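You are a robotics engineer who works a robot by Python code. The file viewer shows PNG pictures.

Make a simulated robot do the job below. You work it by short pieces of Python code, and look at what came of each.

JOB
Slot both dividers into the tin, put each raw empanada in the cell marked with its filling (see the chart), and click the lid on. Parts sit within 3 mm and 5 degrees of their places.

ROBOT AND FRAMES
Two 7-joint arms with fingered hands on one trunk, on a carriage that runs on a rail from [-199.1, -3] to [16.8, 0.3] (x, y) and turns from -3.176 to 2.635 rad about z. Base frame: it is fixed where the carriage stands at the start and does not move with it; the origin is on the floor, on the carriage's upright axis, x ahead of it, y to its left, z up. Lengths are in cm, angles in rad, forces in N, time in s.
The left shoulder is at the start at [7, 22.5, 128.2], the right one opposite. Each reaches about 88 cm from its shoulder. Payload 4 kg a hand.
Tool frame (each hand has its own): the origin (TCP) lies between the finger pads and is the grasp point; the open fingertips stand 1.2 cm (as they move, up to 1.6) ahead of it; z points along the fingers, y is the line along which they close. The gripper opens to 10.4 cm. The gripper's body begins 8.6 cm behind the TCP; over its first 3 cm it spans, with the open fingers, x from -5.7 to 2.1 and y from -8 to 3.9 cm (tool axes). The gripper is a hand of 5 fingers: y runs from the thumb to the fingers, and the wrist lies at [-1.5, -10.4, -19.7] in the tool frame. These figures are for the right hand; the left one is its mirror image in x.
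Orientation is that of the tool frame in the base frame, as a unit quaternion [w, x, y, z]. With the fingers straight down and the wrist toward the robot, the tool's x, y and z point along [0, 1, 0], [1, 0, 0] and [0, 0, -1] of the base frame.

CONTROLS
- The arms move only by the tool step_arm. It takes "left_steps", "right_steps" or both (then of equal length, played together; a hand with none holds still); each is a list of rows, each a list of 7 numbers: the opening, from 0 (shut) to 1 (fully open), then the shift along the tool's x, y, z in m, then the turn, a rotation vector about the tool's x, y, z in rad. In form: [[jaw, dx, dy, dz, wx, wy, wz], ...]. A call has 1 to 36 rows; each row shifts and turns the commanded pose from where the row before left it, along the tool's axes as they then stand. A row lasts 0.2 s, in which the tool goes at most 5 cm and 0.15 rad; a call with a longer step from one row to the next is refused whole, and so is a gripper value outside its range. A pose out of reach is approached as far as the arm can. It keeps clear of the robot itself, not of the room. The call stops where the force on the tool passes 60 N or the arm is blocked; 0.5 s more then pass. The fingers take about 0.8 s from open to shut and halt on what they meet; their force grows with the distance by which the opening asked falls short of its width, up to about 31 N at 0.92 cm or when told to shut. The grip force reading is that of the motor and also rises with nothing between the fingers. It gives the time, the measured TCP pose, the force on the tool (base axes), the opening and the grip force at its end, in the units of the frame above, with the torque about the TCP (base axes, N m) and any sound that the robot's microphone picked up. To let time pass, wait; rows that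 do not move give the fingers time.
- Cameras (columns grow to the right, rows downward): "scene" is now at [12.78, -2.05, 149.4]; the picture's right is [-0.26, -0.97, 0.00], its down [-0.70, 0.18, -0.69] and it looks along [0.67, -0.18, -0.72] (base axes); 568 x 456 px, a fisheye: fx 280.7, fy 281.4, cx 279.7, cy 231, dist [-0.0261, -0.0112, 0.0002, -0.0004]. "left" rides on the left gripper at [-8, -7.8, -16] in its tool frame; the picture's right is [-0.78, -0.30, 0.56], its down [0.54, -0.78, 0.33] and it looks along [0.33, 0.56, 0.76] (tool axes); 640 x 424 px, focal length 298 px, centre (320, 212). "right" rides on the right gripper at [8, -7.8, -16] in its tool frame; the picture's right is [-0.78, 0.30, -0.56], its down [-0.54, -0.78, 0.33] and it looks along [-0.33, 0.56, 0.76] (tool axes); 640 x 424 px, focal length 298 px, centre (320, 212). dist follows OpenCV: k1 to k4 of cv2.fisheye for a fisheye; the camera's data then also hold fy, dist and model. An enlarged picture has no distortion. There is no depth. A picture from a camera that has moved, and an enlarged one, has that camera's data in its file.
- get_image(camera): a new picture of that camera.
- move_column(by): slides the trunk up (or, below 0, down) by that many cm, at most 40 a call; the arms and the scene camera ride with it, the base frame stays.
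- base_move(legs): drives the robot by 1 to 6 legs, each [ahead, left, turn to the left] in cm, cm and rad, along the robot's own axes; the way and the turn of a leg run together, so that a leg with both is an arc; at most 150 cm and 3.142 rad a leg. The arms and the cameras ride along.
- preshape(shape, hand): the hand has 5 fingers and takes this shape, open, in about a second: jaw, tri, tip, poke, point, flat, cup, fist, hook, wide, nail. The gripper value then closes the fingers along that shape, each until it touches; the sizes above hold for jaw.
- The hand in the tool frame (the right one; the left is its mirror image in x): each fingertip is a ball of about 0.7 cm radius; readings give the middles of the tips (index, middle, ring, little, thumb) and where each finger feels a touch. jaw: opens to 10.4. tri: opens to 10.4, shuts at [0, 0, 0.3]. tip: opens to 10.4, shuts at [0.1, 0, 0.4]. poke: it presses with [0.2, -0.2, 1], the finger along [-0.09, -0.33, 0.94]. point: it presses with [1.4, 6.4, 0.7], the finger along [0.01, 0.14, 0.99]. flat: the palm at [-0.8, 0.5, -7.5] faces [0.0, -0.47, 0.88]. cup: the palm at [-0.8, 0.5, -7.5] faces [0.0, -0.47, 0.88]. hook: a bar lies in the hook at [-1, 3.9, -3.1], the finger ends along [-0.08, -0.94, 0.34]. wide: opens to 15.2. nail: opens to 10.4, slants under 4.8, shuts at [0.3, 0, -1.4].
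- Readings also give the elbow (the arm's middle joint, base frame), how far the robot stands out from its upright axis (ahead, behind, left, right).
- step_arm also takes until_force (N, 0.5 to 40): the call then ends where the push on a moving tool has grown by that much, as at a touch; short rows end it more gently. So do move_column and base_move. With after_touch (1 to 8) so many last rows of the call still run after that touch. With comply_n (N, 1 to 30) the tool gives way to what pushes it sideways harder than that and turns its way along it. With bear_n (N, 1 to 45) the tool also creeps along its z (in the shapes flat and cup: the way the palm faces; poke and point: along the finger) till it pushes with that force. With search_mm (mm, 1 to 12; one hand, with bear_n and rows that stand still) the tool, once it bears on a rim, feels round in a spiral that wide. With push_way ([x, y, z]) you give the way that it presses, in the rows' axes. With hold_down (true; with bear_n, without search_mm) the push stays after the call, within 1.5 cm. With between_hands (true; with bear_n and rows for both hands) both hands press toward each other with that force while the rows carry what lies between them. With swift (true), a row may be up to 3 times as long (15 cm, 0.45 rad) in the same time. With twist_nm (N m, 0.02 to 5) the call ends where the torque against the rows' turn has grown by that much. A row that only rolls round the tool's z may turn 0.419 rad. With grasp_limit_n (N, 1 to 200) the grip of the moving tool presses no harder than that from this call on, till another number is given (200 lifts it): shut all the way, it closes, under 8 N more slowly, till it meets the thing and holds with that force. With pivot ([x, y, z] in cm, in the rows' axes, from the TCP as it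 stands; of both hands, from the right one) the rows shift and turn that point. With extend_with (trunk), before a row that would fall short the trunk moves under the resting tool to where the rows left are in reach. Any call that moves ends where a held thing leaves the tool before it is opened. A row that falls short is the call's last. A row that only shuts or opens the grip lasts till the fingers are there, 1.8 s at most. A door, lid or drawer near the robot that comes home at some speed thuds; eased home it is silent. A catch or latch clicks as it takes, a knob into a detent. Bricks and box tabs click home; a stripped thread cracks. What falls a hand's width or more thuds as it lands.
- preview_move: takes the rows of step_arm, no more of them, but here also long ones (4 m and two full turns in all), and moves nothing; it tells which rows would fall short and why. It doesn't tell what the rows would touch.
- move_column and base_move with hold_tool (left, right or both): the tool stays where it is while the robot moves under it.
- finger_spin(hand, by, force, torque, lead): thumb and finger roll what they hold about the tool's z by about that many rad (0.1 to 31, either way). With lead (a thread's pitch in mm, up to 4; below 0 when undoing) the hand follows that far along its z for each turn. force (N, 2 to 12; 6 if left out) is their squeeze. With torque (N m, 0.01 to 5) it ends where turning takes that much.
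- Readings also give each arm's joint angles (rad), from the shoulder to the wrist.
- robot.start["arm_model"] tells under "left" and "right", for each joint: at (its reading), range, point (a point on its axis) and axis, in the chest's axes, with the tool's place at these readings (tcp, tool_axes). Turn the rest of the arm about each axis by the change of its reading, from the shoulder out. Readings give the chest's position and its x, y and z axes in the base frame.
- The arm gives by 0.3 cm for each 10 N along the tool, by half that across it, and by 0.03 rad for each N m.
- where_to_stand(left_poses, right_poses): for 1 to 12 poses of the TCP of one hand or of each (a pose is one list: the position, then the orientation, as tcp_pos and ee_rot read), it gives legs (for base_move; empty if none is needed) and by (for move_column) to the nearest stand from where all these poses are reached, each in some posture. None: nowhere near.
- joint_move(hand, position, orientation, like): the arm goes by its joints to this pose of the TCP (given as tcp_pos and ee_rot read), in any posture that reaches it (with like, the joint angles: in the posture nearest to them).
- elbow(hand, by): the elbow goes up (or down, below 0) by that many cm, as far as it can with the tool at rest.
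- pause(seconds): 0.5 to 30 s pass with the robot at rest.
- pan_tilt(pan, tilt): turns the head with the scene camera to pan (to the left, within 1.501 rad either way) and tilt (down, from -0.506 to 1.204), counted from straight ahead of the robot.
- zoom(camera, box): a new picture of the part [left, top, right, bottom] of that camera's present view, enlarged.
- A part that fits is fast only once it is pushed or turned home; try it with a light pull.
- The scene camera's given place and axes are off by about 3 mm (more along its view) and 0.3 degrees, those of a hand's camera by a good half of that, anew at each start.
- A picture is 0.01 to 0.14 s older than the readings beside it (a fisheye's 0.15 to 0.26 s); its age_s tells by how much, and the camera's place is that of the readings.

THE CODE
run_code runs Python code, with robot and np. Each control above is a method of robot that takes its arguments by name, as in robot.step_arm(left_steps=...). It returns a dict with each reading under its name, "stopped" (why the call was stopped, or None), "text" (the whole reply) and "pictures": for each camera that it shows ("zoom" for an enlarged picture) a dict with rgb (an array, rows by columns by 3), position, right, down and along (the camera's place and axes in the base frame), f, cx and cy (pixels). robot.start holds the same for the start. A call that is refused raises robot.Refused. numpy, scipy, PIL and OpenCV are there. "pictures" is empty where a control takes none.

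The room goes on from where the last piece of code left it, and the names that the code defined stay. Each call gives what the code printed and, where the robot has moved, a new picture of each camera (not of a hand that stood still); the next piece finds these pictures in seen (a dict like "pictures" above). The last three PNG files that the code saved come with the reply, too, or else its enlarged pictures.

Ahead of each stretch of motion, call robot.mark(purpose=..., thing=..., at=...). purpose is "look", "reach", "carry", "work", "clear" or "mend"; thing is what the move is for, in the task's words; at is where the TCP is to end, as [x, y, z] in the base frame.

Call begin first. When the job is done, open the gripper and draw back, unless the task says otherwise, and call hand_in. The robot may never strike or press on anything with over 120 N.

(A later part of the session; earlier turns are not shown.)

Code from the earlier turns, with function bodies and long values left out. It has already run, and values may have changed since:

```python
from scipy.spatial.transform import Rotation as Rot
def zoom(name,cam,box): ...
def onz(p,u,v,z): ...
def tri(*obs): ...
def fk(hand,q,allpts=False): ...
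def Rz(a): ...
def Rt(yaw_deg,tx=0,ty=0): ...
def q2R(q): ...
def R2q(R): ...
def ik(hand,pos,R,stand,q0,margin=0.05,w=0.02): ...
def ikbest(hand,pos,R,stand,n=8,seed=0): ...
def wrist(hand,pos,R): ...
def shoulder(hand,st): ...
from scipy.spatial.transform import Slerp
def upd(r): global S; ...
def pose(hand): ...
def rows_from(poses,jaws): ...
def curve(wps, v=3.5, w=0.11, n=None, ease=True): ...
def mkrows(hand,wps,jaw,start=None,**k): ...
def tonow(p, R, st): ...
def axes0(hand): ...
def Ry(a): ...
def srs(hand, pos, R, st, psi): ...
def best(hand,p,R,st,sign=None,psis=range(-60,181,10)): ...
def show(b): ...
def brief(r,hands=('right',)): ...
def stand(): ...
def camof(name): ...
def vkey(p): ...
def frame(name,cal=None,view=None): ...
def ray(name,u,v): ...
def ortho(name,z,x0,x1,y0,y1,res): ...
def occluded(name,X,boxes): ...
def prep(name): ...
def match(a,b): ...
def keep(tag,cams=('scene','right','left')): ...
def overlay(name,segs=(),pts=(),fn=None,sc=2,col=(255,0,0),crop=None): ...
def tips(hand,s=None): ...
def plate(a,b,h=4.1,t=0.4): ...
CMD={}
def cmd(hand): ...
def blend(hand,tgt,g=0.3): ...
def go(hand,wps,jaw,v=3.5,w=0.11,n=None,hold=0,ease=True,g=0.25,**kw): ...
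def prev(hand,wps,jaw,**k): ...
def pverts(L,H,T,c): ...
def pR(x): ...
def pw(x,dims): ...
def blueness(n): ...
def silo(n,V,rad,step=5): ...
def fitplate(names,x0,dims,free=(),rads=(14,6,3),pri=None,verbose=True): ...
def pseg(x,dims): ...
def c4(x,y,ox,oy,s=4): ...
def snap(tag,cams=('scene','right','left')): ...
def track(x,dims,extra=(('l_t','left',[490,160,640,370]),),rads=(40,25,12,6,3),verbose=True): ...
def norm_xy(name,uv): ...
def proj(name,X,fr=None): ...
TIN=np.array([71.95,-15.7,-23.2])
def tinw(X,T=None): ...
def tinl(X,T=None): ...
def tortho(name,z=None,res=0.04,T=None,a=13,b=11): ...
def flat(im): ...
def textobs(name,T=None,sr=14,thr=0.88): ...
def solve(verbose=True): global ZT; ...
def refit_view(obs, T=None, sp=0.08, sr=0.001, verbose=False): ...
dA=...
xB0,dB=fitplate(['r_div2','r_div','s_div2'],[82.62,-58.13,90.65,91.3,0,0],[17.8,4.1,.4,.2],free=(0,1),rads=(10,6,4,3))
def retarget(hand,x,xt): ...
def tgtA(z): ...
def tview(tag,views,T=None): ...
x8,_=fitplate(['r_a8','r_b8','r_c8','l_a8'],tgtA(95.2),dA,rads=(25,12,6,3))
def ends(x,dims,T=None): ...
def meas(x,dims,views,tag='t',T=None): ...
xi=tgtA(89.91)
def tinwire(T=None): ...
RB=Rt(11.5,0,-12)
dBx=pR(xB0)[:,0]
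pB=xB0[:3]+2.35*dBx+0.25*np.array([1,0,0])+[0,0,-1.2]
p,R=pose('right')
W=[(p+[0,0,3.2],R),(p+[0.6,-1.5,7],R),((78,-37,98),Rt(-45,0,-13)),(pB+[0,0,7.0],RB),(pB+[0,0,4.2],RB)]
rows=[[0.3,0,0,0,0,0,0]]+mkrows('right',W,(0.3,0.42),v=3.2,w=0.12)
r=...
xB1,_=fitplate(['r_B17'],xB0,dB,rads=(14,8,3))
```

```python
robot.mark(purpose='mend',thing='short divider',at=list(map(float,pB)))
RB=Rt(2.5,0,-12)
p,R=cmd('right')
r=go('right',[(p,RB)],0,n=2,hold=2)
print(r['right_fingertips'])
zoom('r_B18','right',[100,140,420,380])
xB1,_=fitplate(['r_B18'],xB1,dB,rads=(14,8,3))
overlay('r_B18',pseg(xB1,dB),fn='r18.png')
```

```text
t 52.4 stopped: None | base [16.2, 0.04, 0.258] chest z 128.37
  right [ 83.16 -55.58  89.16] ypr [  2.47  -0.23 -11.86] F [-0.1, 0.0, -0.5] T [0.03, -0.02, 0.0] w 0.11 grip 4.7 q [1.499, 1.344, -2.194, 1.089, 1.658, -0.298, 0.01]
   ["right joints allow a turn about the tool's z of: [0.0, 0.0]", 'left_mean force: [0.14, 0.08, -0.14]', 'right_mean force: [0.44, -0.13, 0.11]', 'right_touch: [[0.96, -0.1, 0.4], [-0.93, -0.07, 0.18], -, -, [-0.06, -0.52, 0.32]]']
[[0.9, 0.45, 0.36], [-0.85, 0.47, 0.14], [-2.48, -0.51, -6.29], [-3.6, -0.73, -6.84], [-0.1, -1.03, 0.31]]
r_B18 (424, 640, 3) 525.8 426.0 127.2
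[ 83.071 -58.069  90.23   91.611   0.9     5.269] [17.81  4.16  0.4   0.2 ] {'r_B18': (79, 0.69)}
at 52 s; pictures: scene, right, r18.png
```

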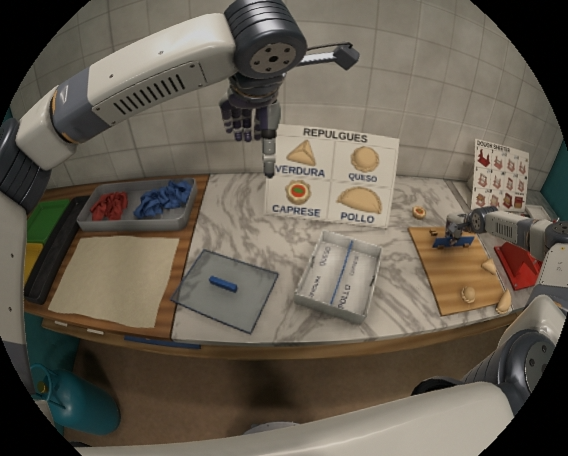

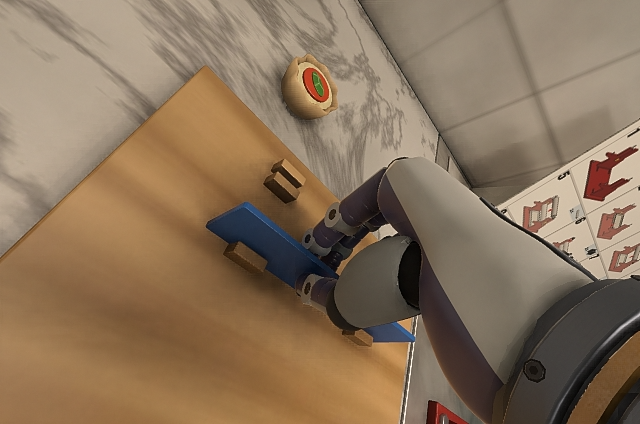

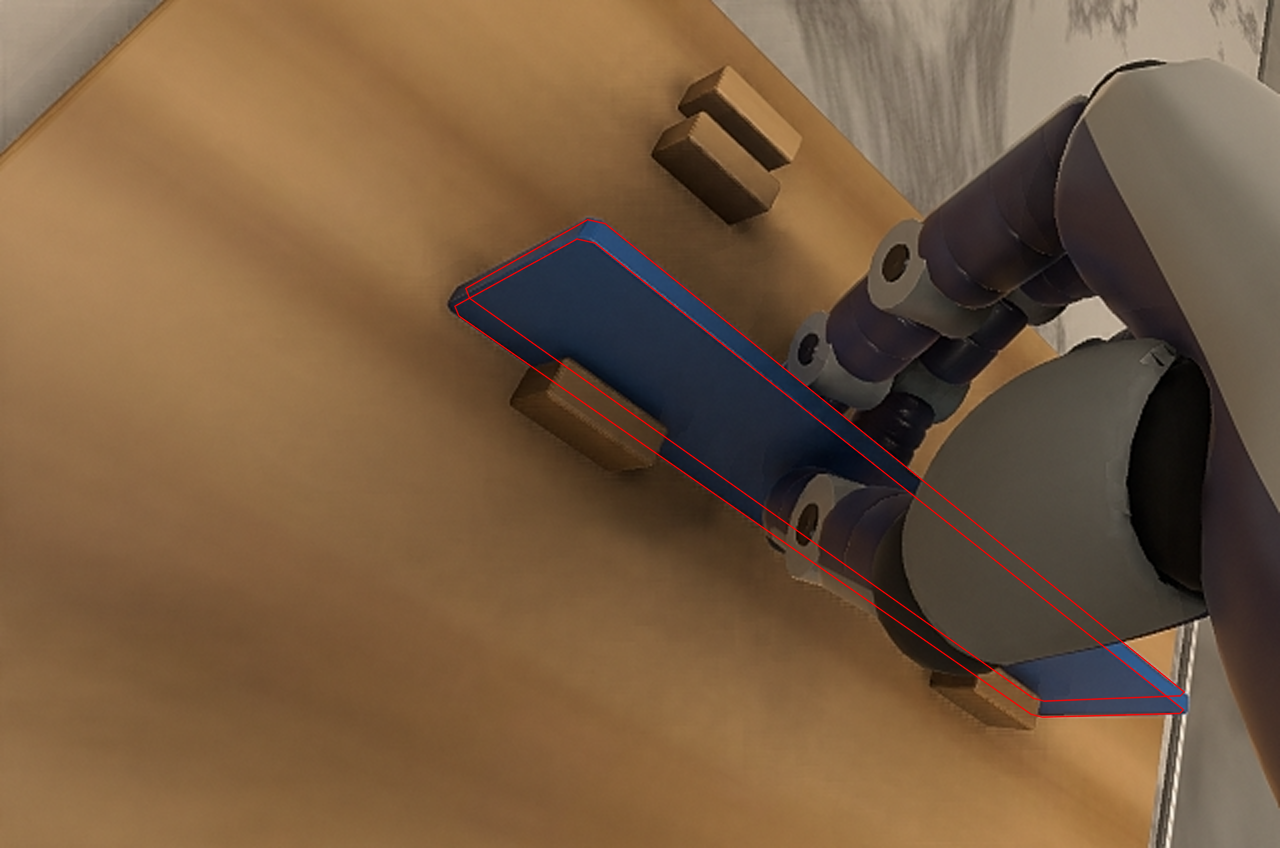

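```python
def tgtB(z): return np.r_[tinw((1.16,0.17,z))[0],TIN[2]+90.1,0,0]
xBh=np.array([83.07,-58.05,90.45,91.7,0.3,2.5])
tp=retarget('right',xBh,tgtB(96.2));p,R=cmd('right')
Rm=Slerp([0,1],Rot.from_matrix([R,tp[1]]))(0.5).as_matrix()
W=[(p+[0,0,2.0],R),(p+[-0.5,1.5,5],R),((79,-36,97),Rm),(tp[0]+[0.6,-3,1],tp[1]),tp]
prev('right',W+[(tp[0]-[0,0,6.5],tp[1])],0)
robot.mark(purpose='carry',thing='short divider',at=list(map(float,tp[0]-[0,0,6.3])))
r=go('right',W,0,v=2.8,w=0.1,hold=2)
print(r['right_fingertips'])
VB=(('r_a','right',[150,140,330,290]),('r_b','right',[310,270,450,390]),('r_c','right',[0,140,360,424]),('r_d','right',[100,40,400,240]))
xs_=meas(tgtB(96.2),dB,VB,tag='19')
zoom('s_19','scene',[288,226,388,326])
overlay('r_c19',pseg(xs_,dB),fn='r19.png');overlay('s_19',pseg(xs_,dB),fn='s19.png')
```

```text
18 every row is in reach
t 56.7 stopped: None | base [16.2, 0.04, 0.258] chest z 128.32
  right [ 74.01 -13.79  94.85] ypr [-22.24  -2.2  -11.56] F [-0.1, 0.3, -0.7] T [0.01, -0.01, 0.0] w 0.04 grip 4.2 q [1.494, 0.829, -1.925, 1.948, 0.749, -1.592, 1.859]
   ["right joints allow a turn about the tool's z of: [1.396, -4.363]", 'left_mean force: [0.21, -0.13, 0.08]', 'right_mean force: [-0.49, -0.07, -0.76]', 'right_touch: [[0.88, -0.16, 0.46], [-0.99, -0.03, 0.22], -, -, [0.03, -0.47, 0.35]]']
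[[0.9, 0.45, 0.36], [-0.85, 0.47, 0.14], [-2.46, -0.5, -6.31], [-3.6, -0.73, -6.84], [-0.01, -1.08, 0.31]]
[ 73.078 -15.905  95.999  69.933  -2.397   1.183] [17.81  4.16  0.4   0.2 ] {'r_a19': (56, 0.48), 'r_b19': (43, 0.66), 'r_c19': (76, 0.48), 'r_d19': (28, 0.43)}
    bottom ends [ 0.56  9.11 92.22] [ 1.53 -8.66 91.47]
s_19 (568, 568, 3) 1427.2 -42.2 30.5
at 57 s; pictures: scene, right, r19.png, s19.png
```

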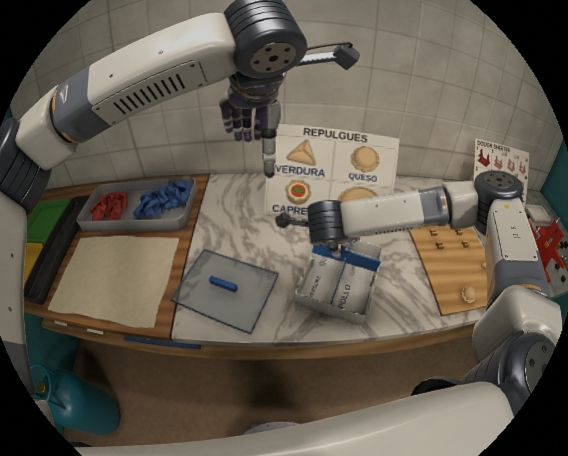

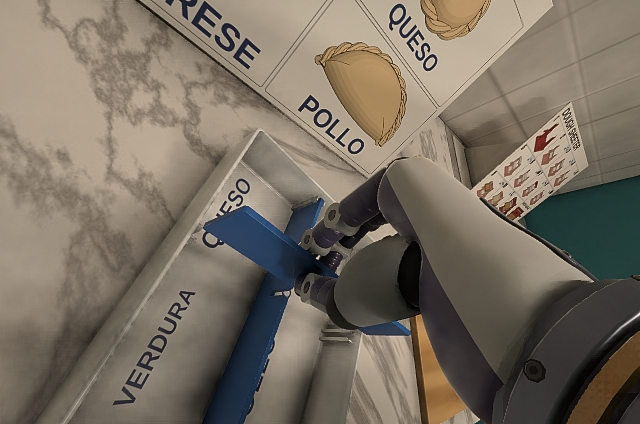

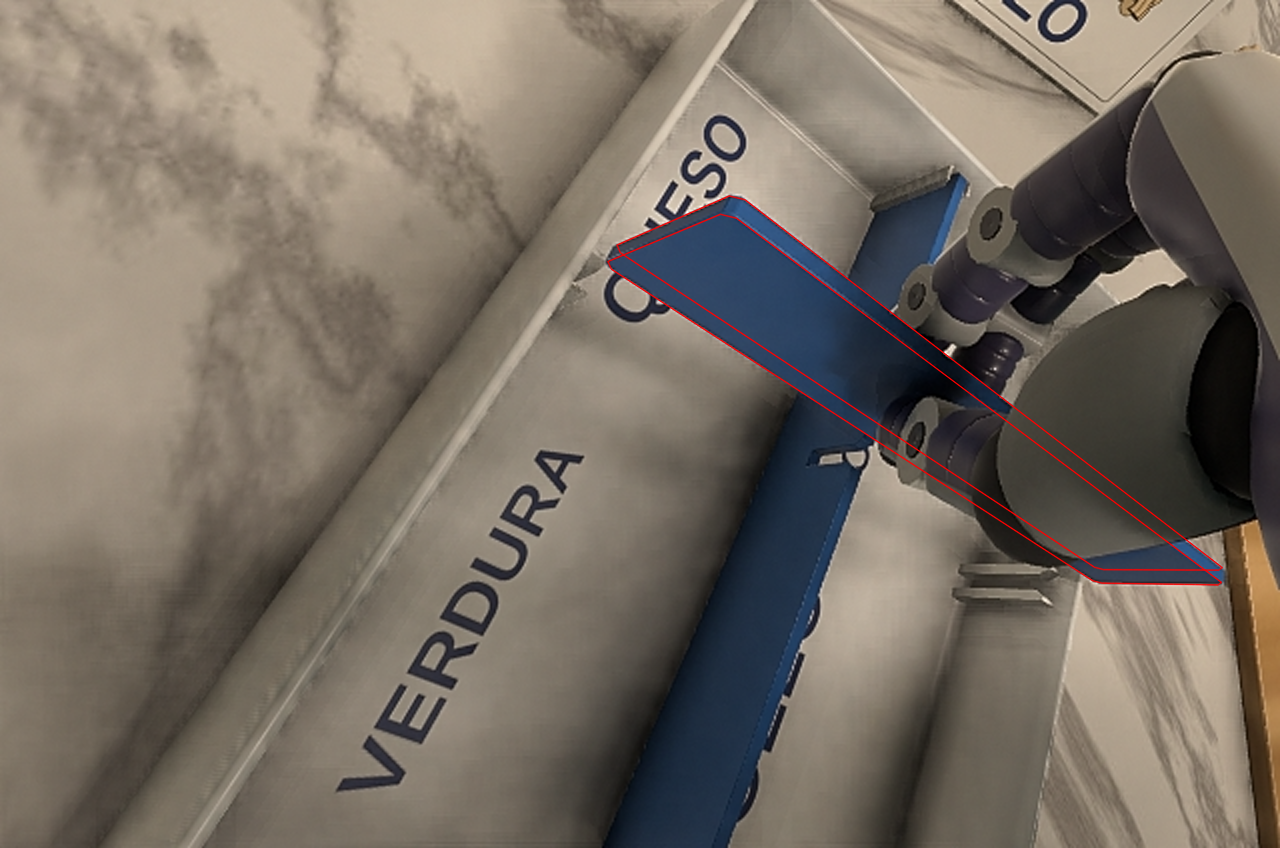

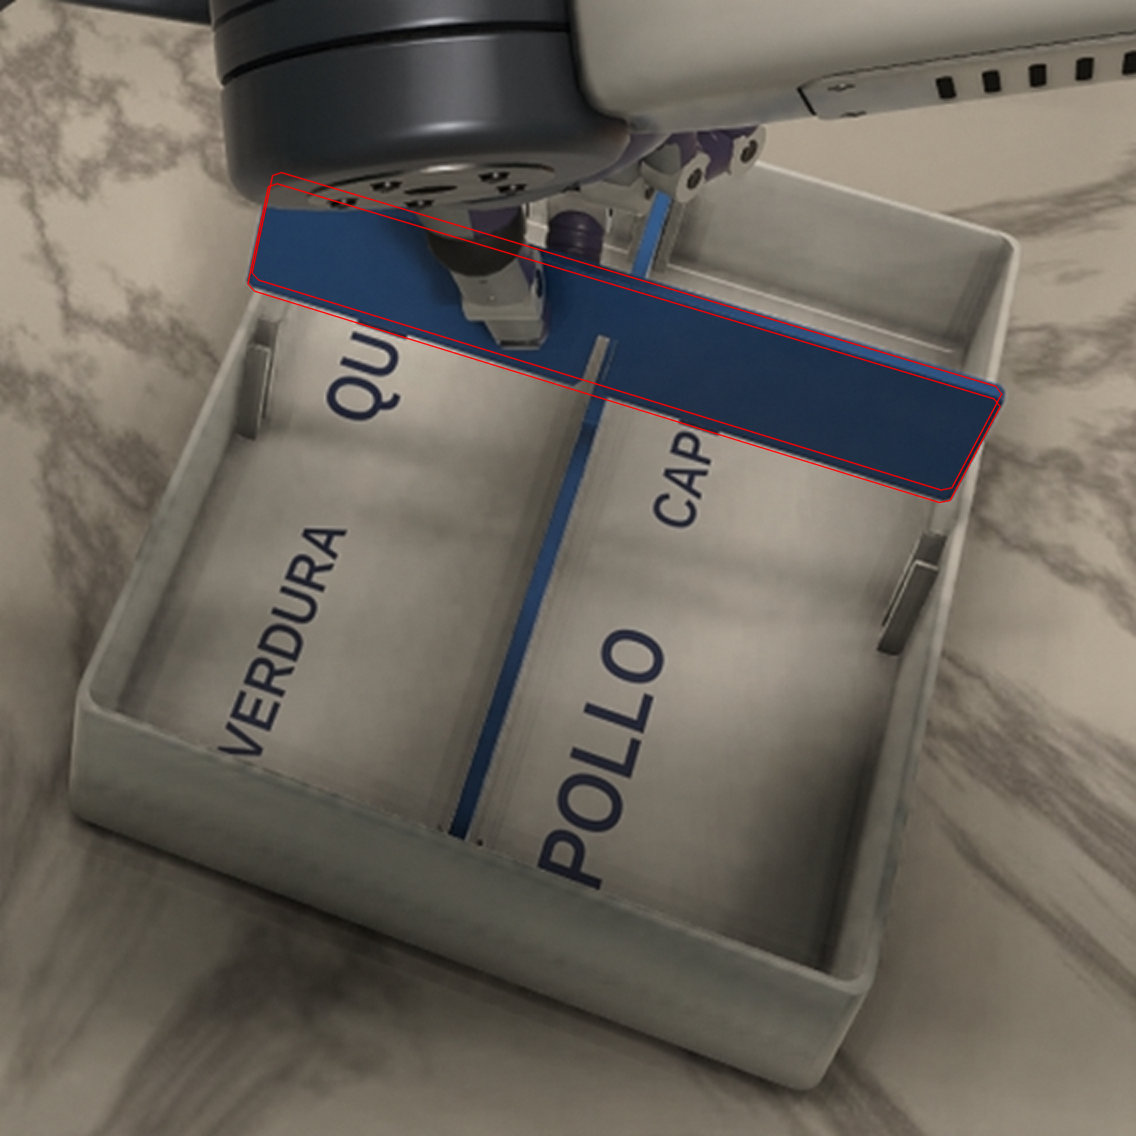

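```python
VB=VB[:3]+(('s_a','scene',[288,226,388,326]),)
def endsB(x): 
    e=ends(x,dB)+[-0.02,0.2,0]-[1.16,0.17,0];print('    B bottom ends rel. target',e[0].round(2),e[1].round(2))
xs_=meas(xs_,dB,VB,tag='19');endsB(xs_)
print('A notch',tinl([onz('s_16',*c4(589,427,0,0,2),89.91),onz('s_16',*c4(582,449,0,0,2),89.91)]))
r=go('right',[retarget('right',xs_,tgtB(95.05))],0,v=0.8,w=0.03,hold=2,g=0)
xs_=meas(tgtB(95.05),dB,VB,tag='20');endsB(xs_)
overlay('r_a20',pseg(xs_,dB)+tinwire(),fn='r20.png');overlay('s_a20',pseg(xs_,dB)+tinwire(),fn='s20.png')
```

```text
[ 73.048 -15.857  96.099  70.099  -2.443   0.901] [17.81  4.16  0.4   0.2 ] {'r_a19': (55, 0.62), 'r_b19': (43, 1.06), 'r_c19': (79, 0.55), 's_a19': (115, 0.84)}
    bottom ends [ 0.5   9.14 92.32] [ 1.53 -8.62 91.56]
    B bottom ends rel. target [-0.68  9.17 92.32] [ 0.35 -8.59 91.56]
A notch [[ 1.422  0.169 89.91 ]
 [ 0.669  0.163 89.91 ]]
t 58.2 stopped: None | base [16.2, 0.04, 0.258] chest z 128.32
  right [ 74.29 -14.13  93.98] ypr [-25.28  -3.4  -13.98] F [0.0, 0.6, -1.2] T [0.02, 0.04, -0.05] w 0.04 grip 4.7 q [1.47, 0.787, -1.93, 1.901, 0.754, -1.642, 1.89]
   ["right joints allow a turn about the tool's z of: [1.396, -4.363]", 'left_mean force: [-0.09, -0.21, -0.22]', 'right_mean force: [-0.12, 0.23, -0.23]', 'right_touch: [[0.89, -0.07, 0.35], [-0.84, 0.01, 0.16], -, -, [0.07, -0.52, 0.33]]']
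[ 73.045 -16.162  95.074  66.895  -0.174   0.066] [17.81  4.16  0.4   0.2 ] {'r_a20': (49, 0.53), 'r_b20': (43, 0.68), 'r_c20': (70, 0.36), 's_a20': (112, 0.32)}
    bottom ends [ 1.19  8.72 90.94] [ 1.22 -9.09 90.89]
    B bottom ends rel. target [ 0.01  8.75 90.94] [ 0.04 -9.06 90.89]
at 58 s; pictures: scene, right, r20.png, s20.png
```

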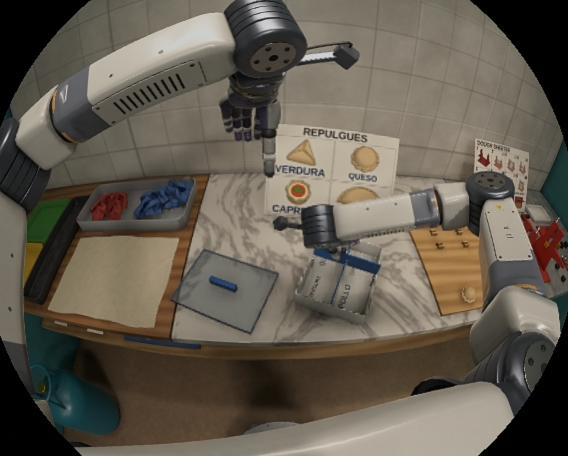

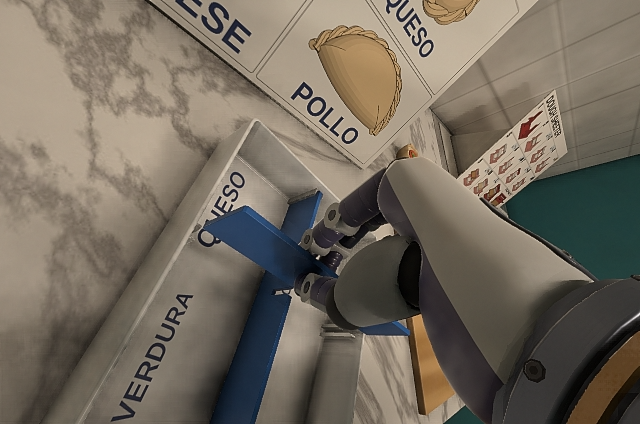

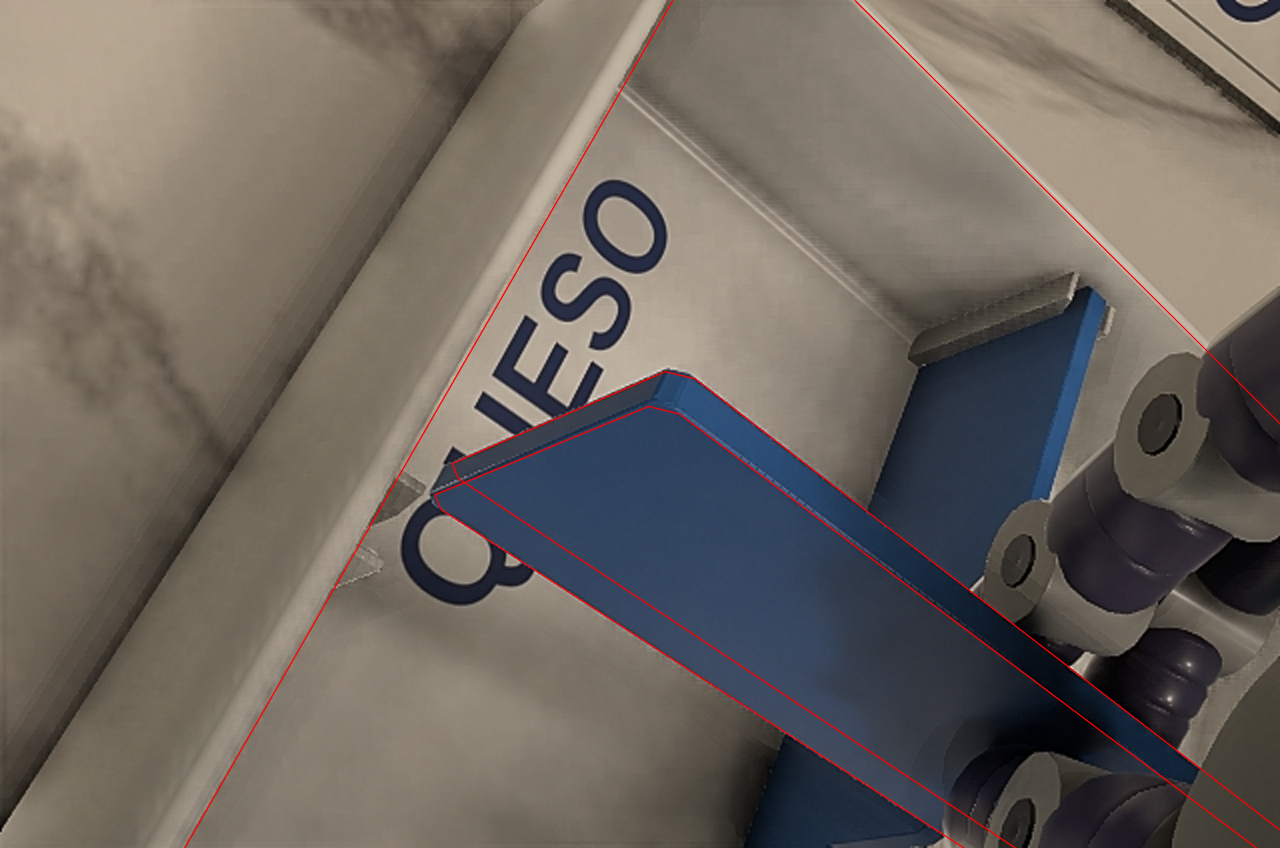

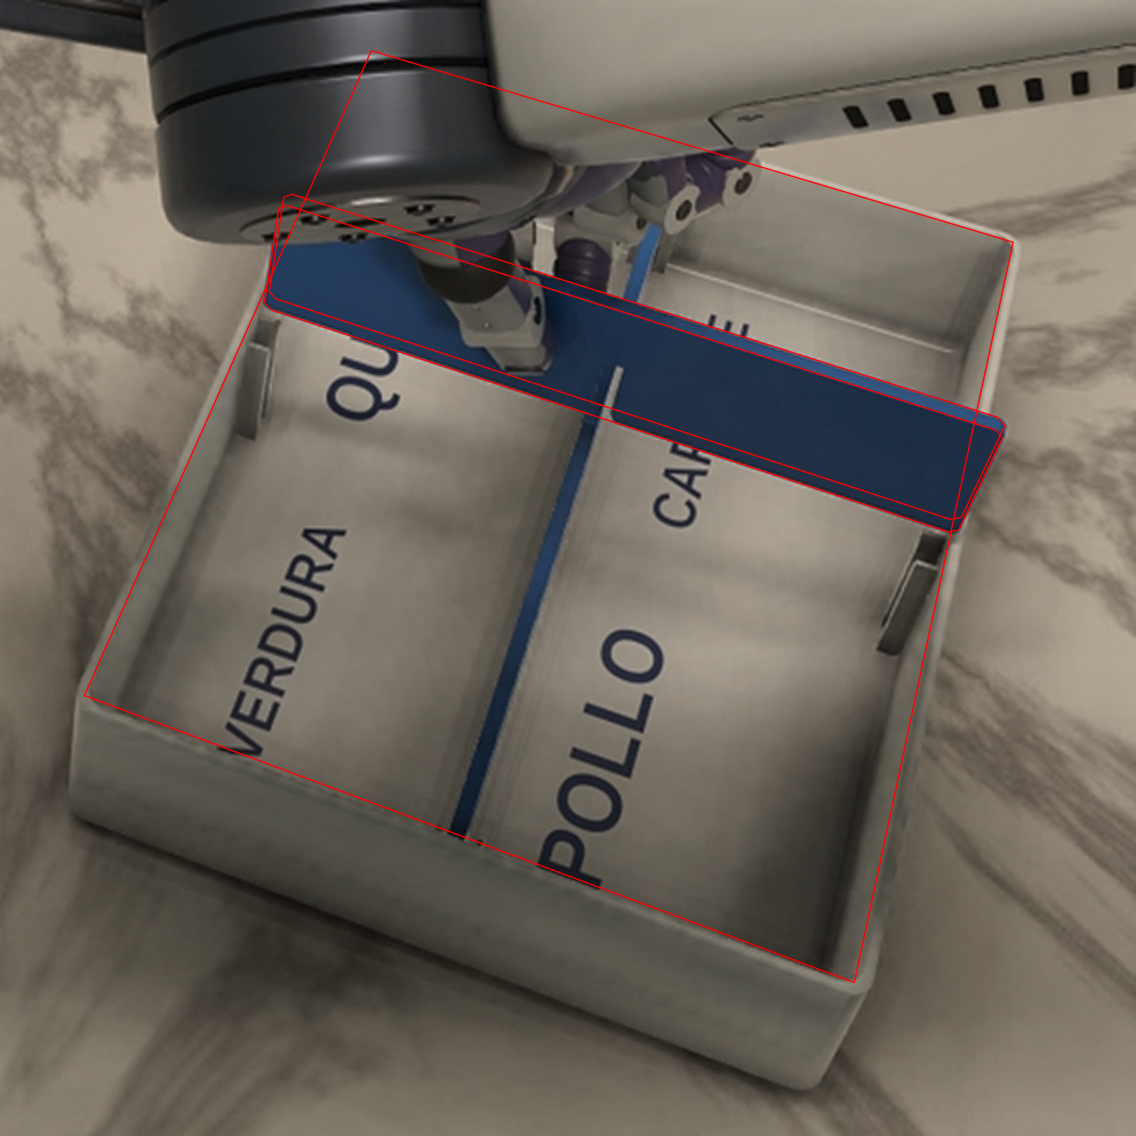

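```python
def tgtB(z): return np.r_[tinw((1.13,0.17,z))[0],TIN[2]+90.1,0,0]
robot.mark(purpose='work',thing='short divider',at=[74.35,-14.0,88.8])
a=retarget('right',xs_,tgtB(94.95));b=retarget('right',xs_,tgtB(93.4))
ps=[cmd('right'),a]+curve([a,b],n=5)[1:]
r=brief(robot.step_arm(right_steps=rows_from(ps,[0]*6)+[[0]*7],until_force=4));CMD['right']=None if r['stopped'] else b
xs_=meas(tgtB(pose('right')[0][2]+1.07),dB,VB,tag='21');endsB(xs_)
overlay('r_a21',pseg(xs_,dB),fn='r21.png');overlay('s_a21',pseg(xs_,dB),fn='s21.png')
```

```text
t 59.8 stopped: None | base [16.2, 0.04, 0.258] chest z 128.33
  right [ 74.16 -13.93  92.19] ypr [-25.18  -3.56 -14.37] F [0.5, -0.2, -0.5] T [-0.01, 0.01, 0.03] w 0.04 grip 4.7 q [1.436, 0.764, -1.939, 1.868, 0.731, -1.632, 1.902]
   ["right joints allow a turn about the tool's z of: [1.396, -4.363]", 'right_touch: [[0.87, -0.09, 0.44], [-0.79, -0.08, 0.15], -, -, [0.0, -0.46, 0.33]]']
[ 73.007 -16.098  93.217  67.444  -9.824  -0.494] [17.81  4.16  0.4   0.2 ] {'r_a21': (84, 1.12), 'r_b21': (18, 1.48), 'r_c21': (75, 0.98), 's_a21': (103, 0.66)}
    bottom ends [ 1.08  9.33 90.64] [ 1.28 -8.21 87.6 ]
    B bottom ends rel. target [-0.1   9.36 90.64] [ 0.1  -8.18 87.6 ]
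at 60 s; pictures: scene, right, r21.png, s21.png
```

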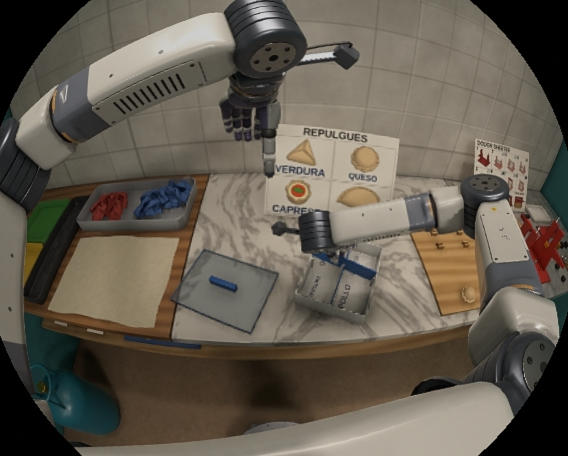

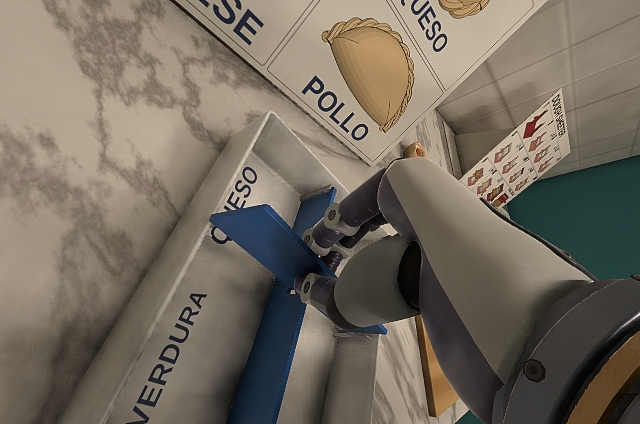

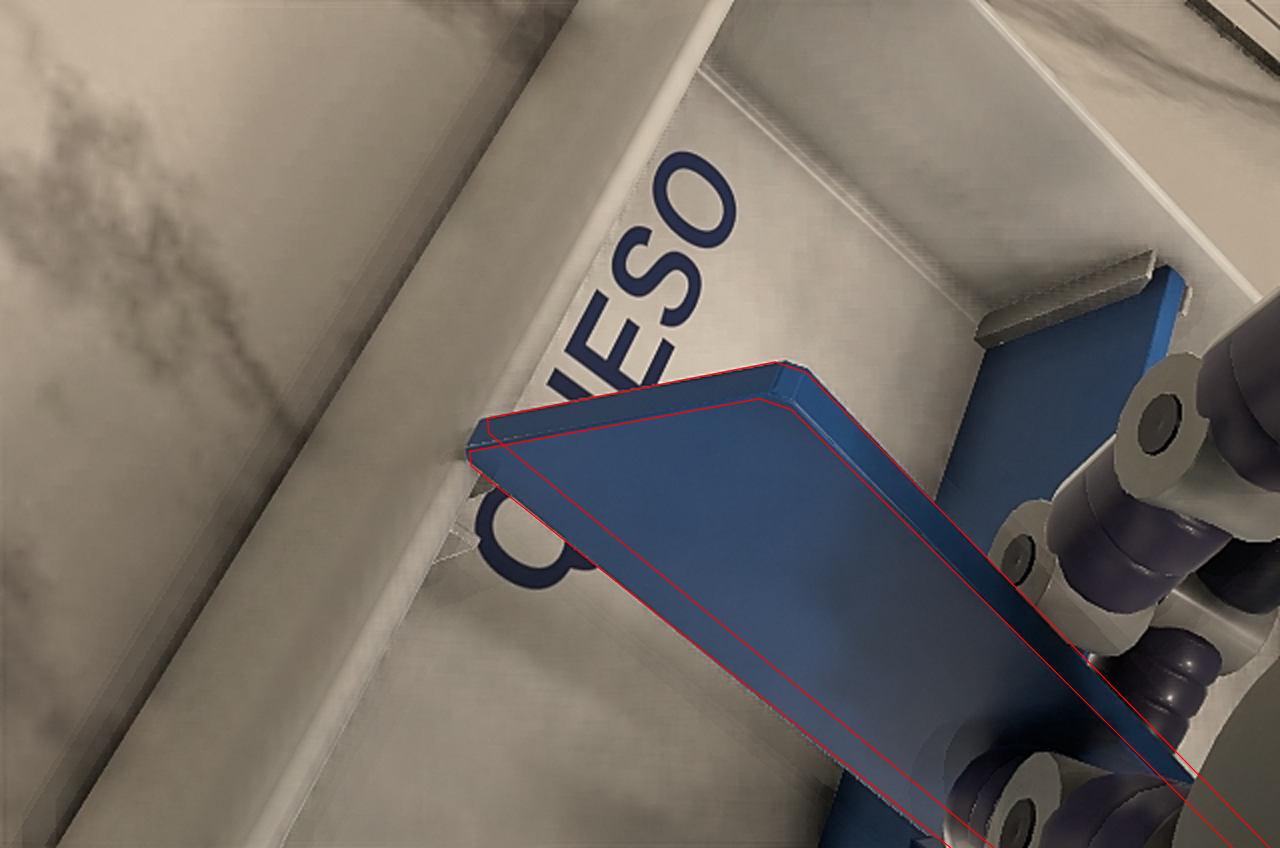

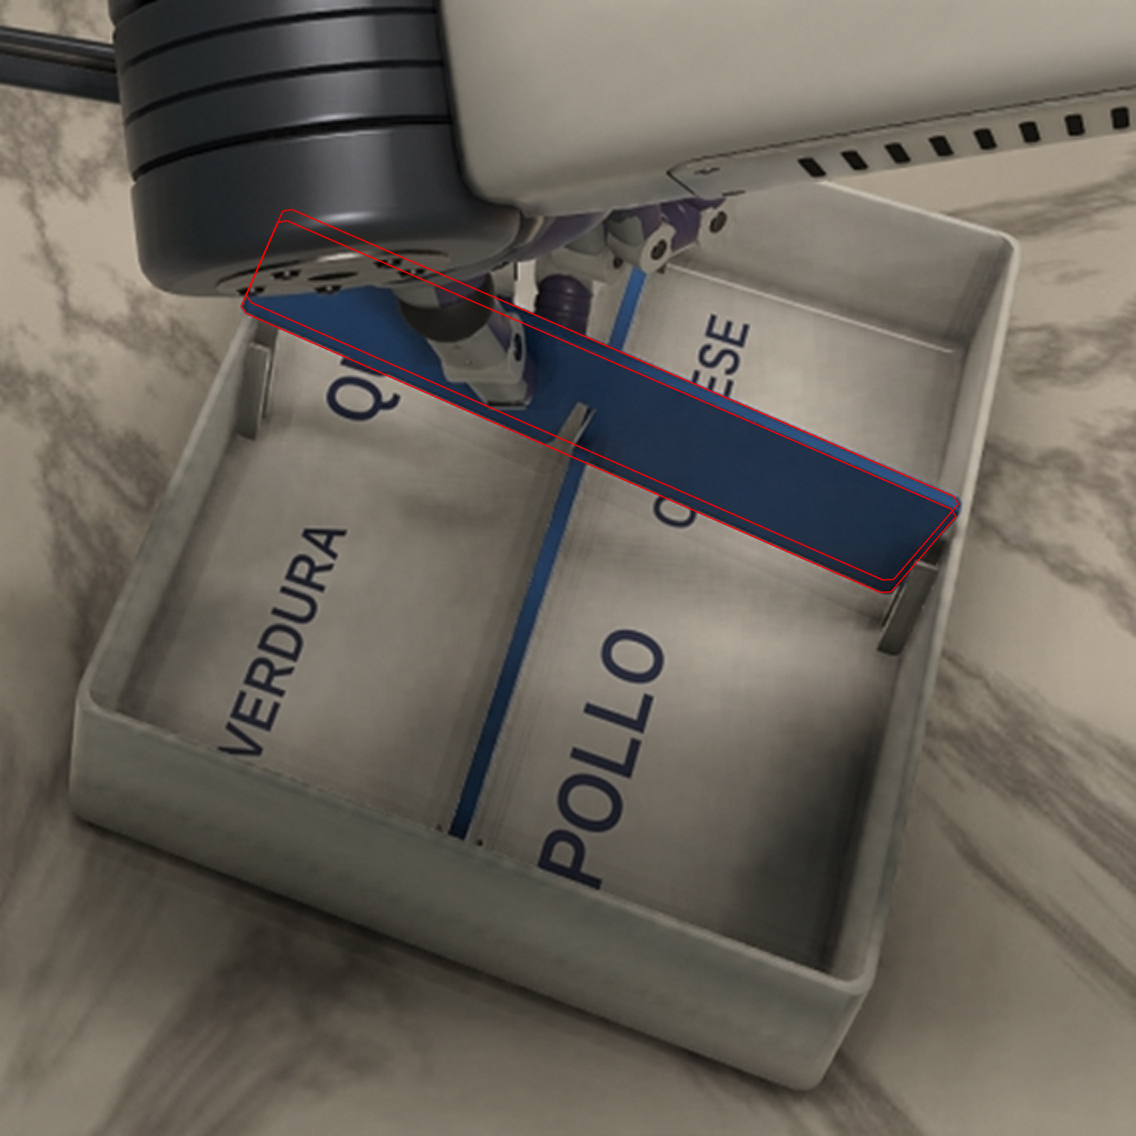

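```python
def xB_from(corner_y,corner_z,pitch,left=True,xo=0.0):
    x=tgtB(0);x[4]=pitch;R=pR(x);c=R@np.array([dB[0]/2*(1 if left else -1),0,-dB[1]])
    x[:3]=tinw((1.13+xo,0.17+corner_y,corner_z))[0]-c;return x
x1=xB_from(8.83,90.75,-3.8);endsB(x1)
robot.mark(purpose='mend',thing='short divider',at=list(map(float,retarget('right',xs_,x1)[0])))
r=go('right',[retarget('right',xs_,x1)],0,n=5,hold=2,g=0,grasp_limit_n=6)
xs_=meas(x1,dB,VB,tag='22');endsB(xs_)
overlay('r_a22',pseg(xs_,dB),fn='r22.png');overlay('s_a22',pseg(xs_,dB)+tinwire(),fn='s22.png')
```

```text
B bottom ends rel. target [-0.03  8.83 90.75] [ 0.   -8.94 89.57]
t 61.3 stopped: None | base [16.2, 0.04, 0.258] chest z 128.14
  right [ 74.32 -14.19  93.11] ypr [-25.31  -3.39 -20.13] F [0.4, 1.0, 0.4] T [0.01, 0.03, 0.02] w 0.01 grip 6.3 q [1.478, 0.716, -1.965, 1.831, 0.803, -1.698, 1.854]
   ["right joints allow a turn about the tool's z of: [1.396, -4.363]", 'left_mean force: [-0.35, 0.11, 0.37]', 'right_mean force: [0.37, 0.46, 0.04]', 'right_touch: [[0.88, -0.15, 0.41], [-0.91, 0.02, 0.18], -, -, [0.12, -0.48, 0.38]]']
[ 73.04  -16.277  94.101  66.764  -3.394  -0.003] [17.81  4.16  0.4   0.2 ] {'r_a22': (72, 0.48), 'r_b22': (34, 0.53), 'r_c22': (66, 0.52), 's_a22': (109, 0.36)}
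    bottom ends [ 1.26  8.83 90.48] [ 1.24 -8.94 89.42]
    B bottom ends rel. target [ 0.08  8.86 90.48] [ 0.06 -8.91 89.42]
at 61 s; pictures: scene, right, r22.png, s22.png
```

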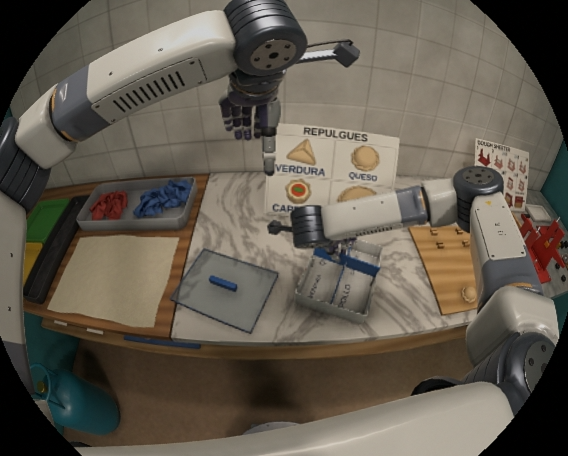

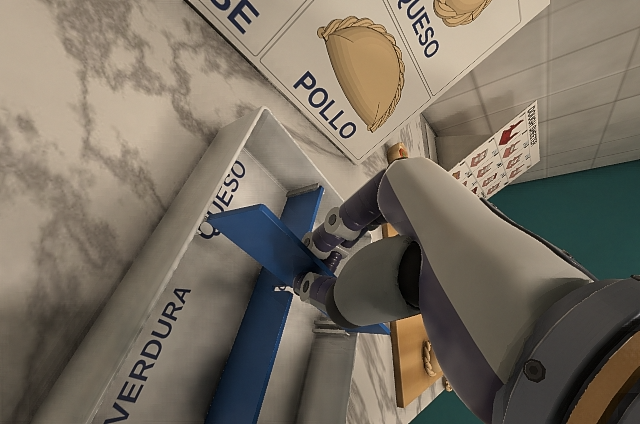

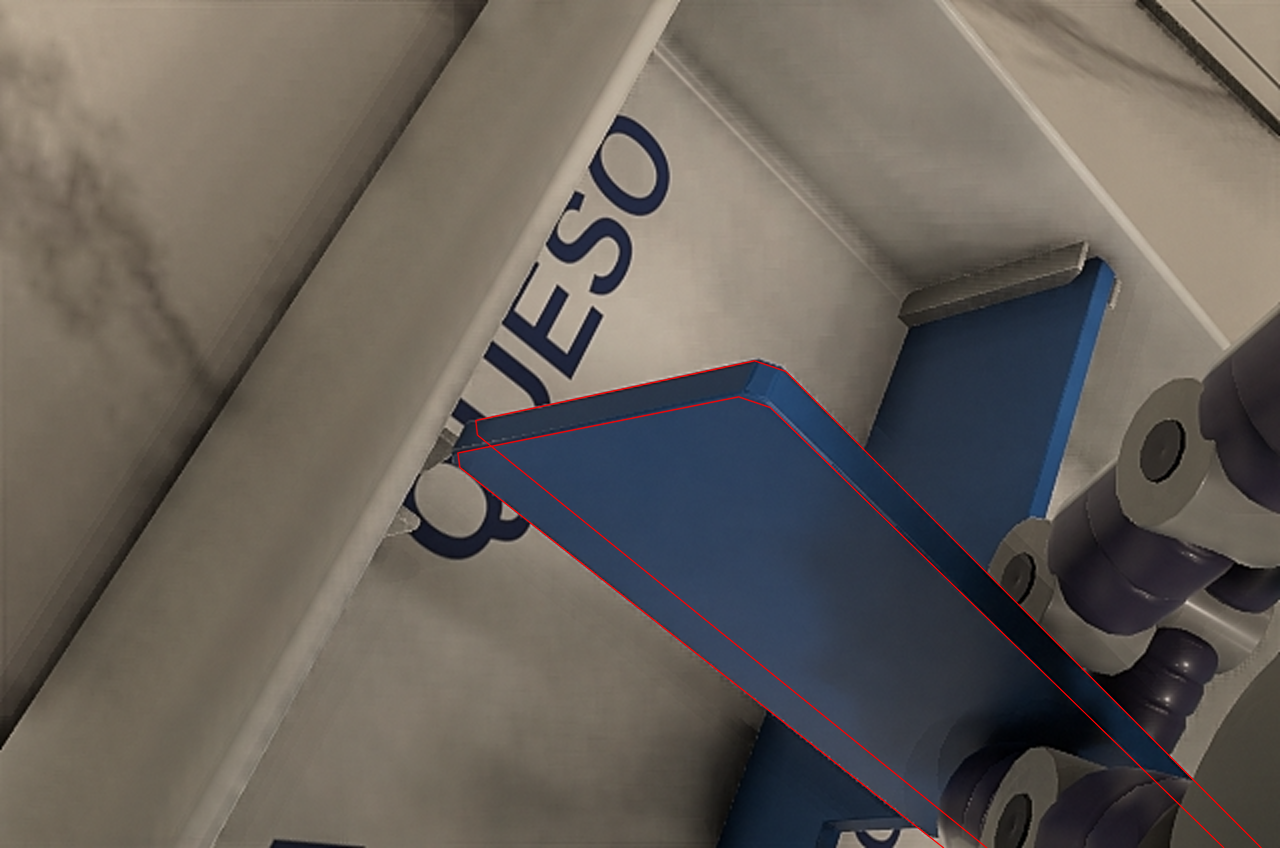

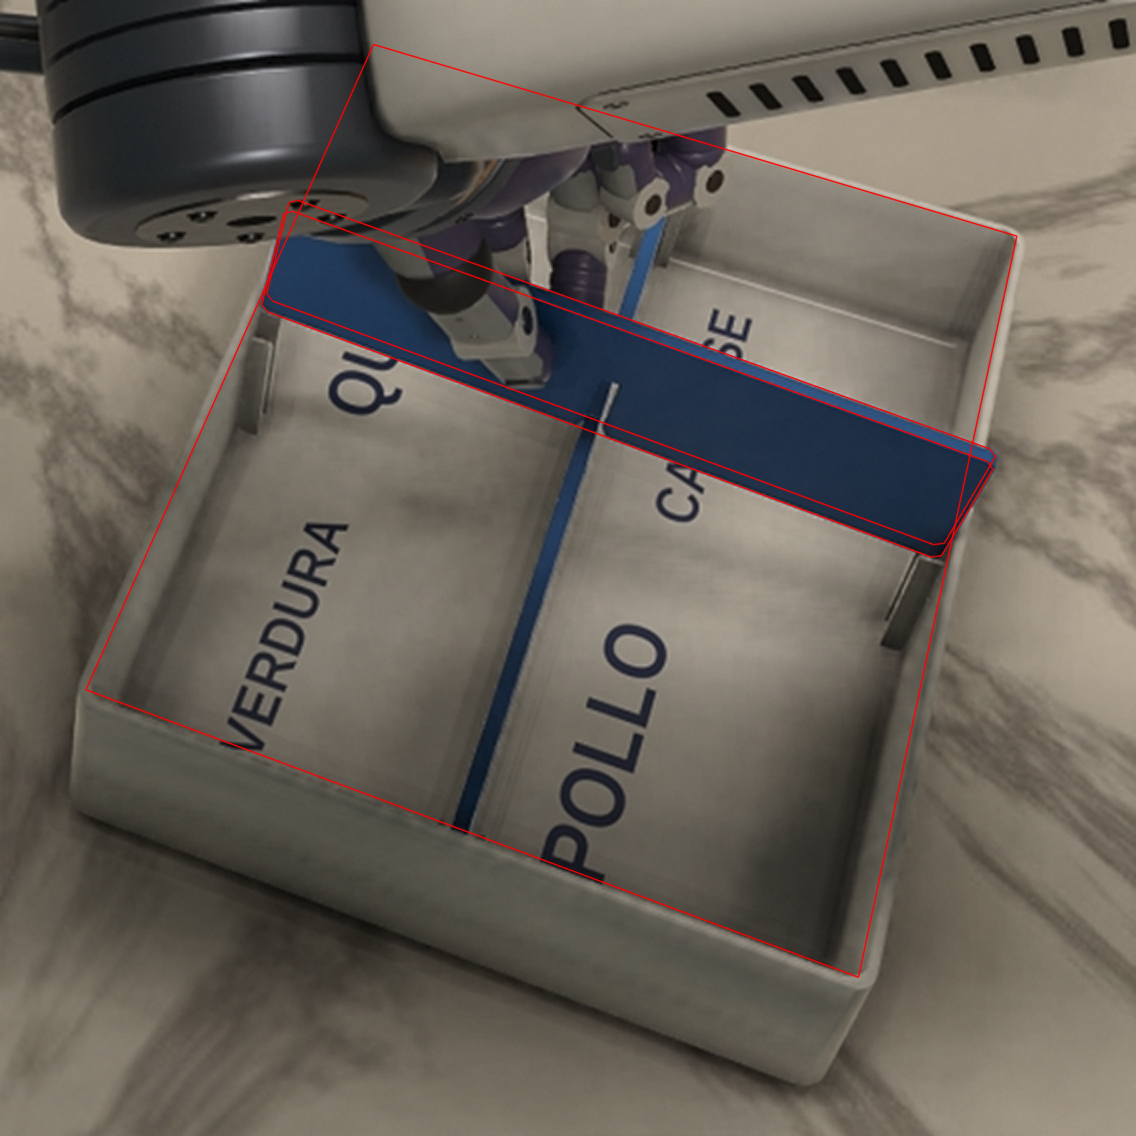

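```python
robot.mark(purpose='work',thing='short divider',at=[74.35,-14.0,88.8])
x1=xB_from(8.88,89.25,0.0);x2=xB_from(8.89,88.2,0.0)
r=go('right',[retarget('right',xs_,x1),retarget('right',xs_,x2)],0,n=7,hold=1,g=0,until_force=5)
xs_=meas(tgtB(pose('right')[0][2]+1.0),dB,VB,tag='23');endsB(xs_)
overlay('r_c23',pseg(xs_,dB),fn='r23.png');overlay('s_a23',pseg(xs_,dB)+tinwire(),fn='s23.png')
```

```text
t 63.2 stopped: None | base [16.2, 0.04, 0.258] chest z 128.14
  right [ 74.11 -13.98  91.16] ypr [-25.    -3.44 -23.24] F [1.3, 3.3, 1.4] T [0.04, -0.04, 0.0] w 0.01 grip 6.1 q [1.438, 0.661, -1.977, 1.763, 0.801, -1.71, 1.836]
   ["right joints allow a turn about the tool's z of: [1.571, -4.189]", 'right_touch: [[0.88, -0.1, 0.5], [-0.89, -0.13, 0.15], -, -, [0.07, -0.5, 0.27]]']
[ 73.042 -15.9    92.608  66.99    2.851  -2.163] [17.81  4.16  0.4   0.2 ] {'r_a23': (55, 0.44), 'r_b23': (14, 1.13), 'r_c23': (62, 0.57), 's_a23': (100, 0.6)}
    bottom ends [ 1.23  8.73 88.01] [ 1.29 -9.05 88.9 ]
    B bottom ends rel. target [ 0.05  8.76 88.01] [ 0.11 -9.02 88.9 ]
at 63 s; pictures: scene, right, r23.png, s23.png
```

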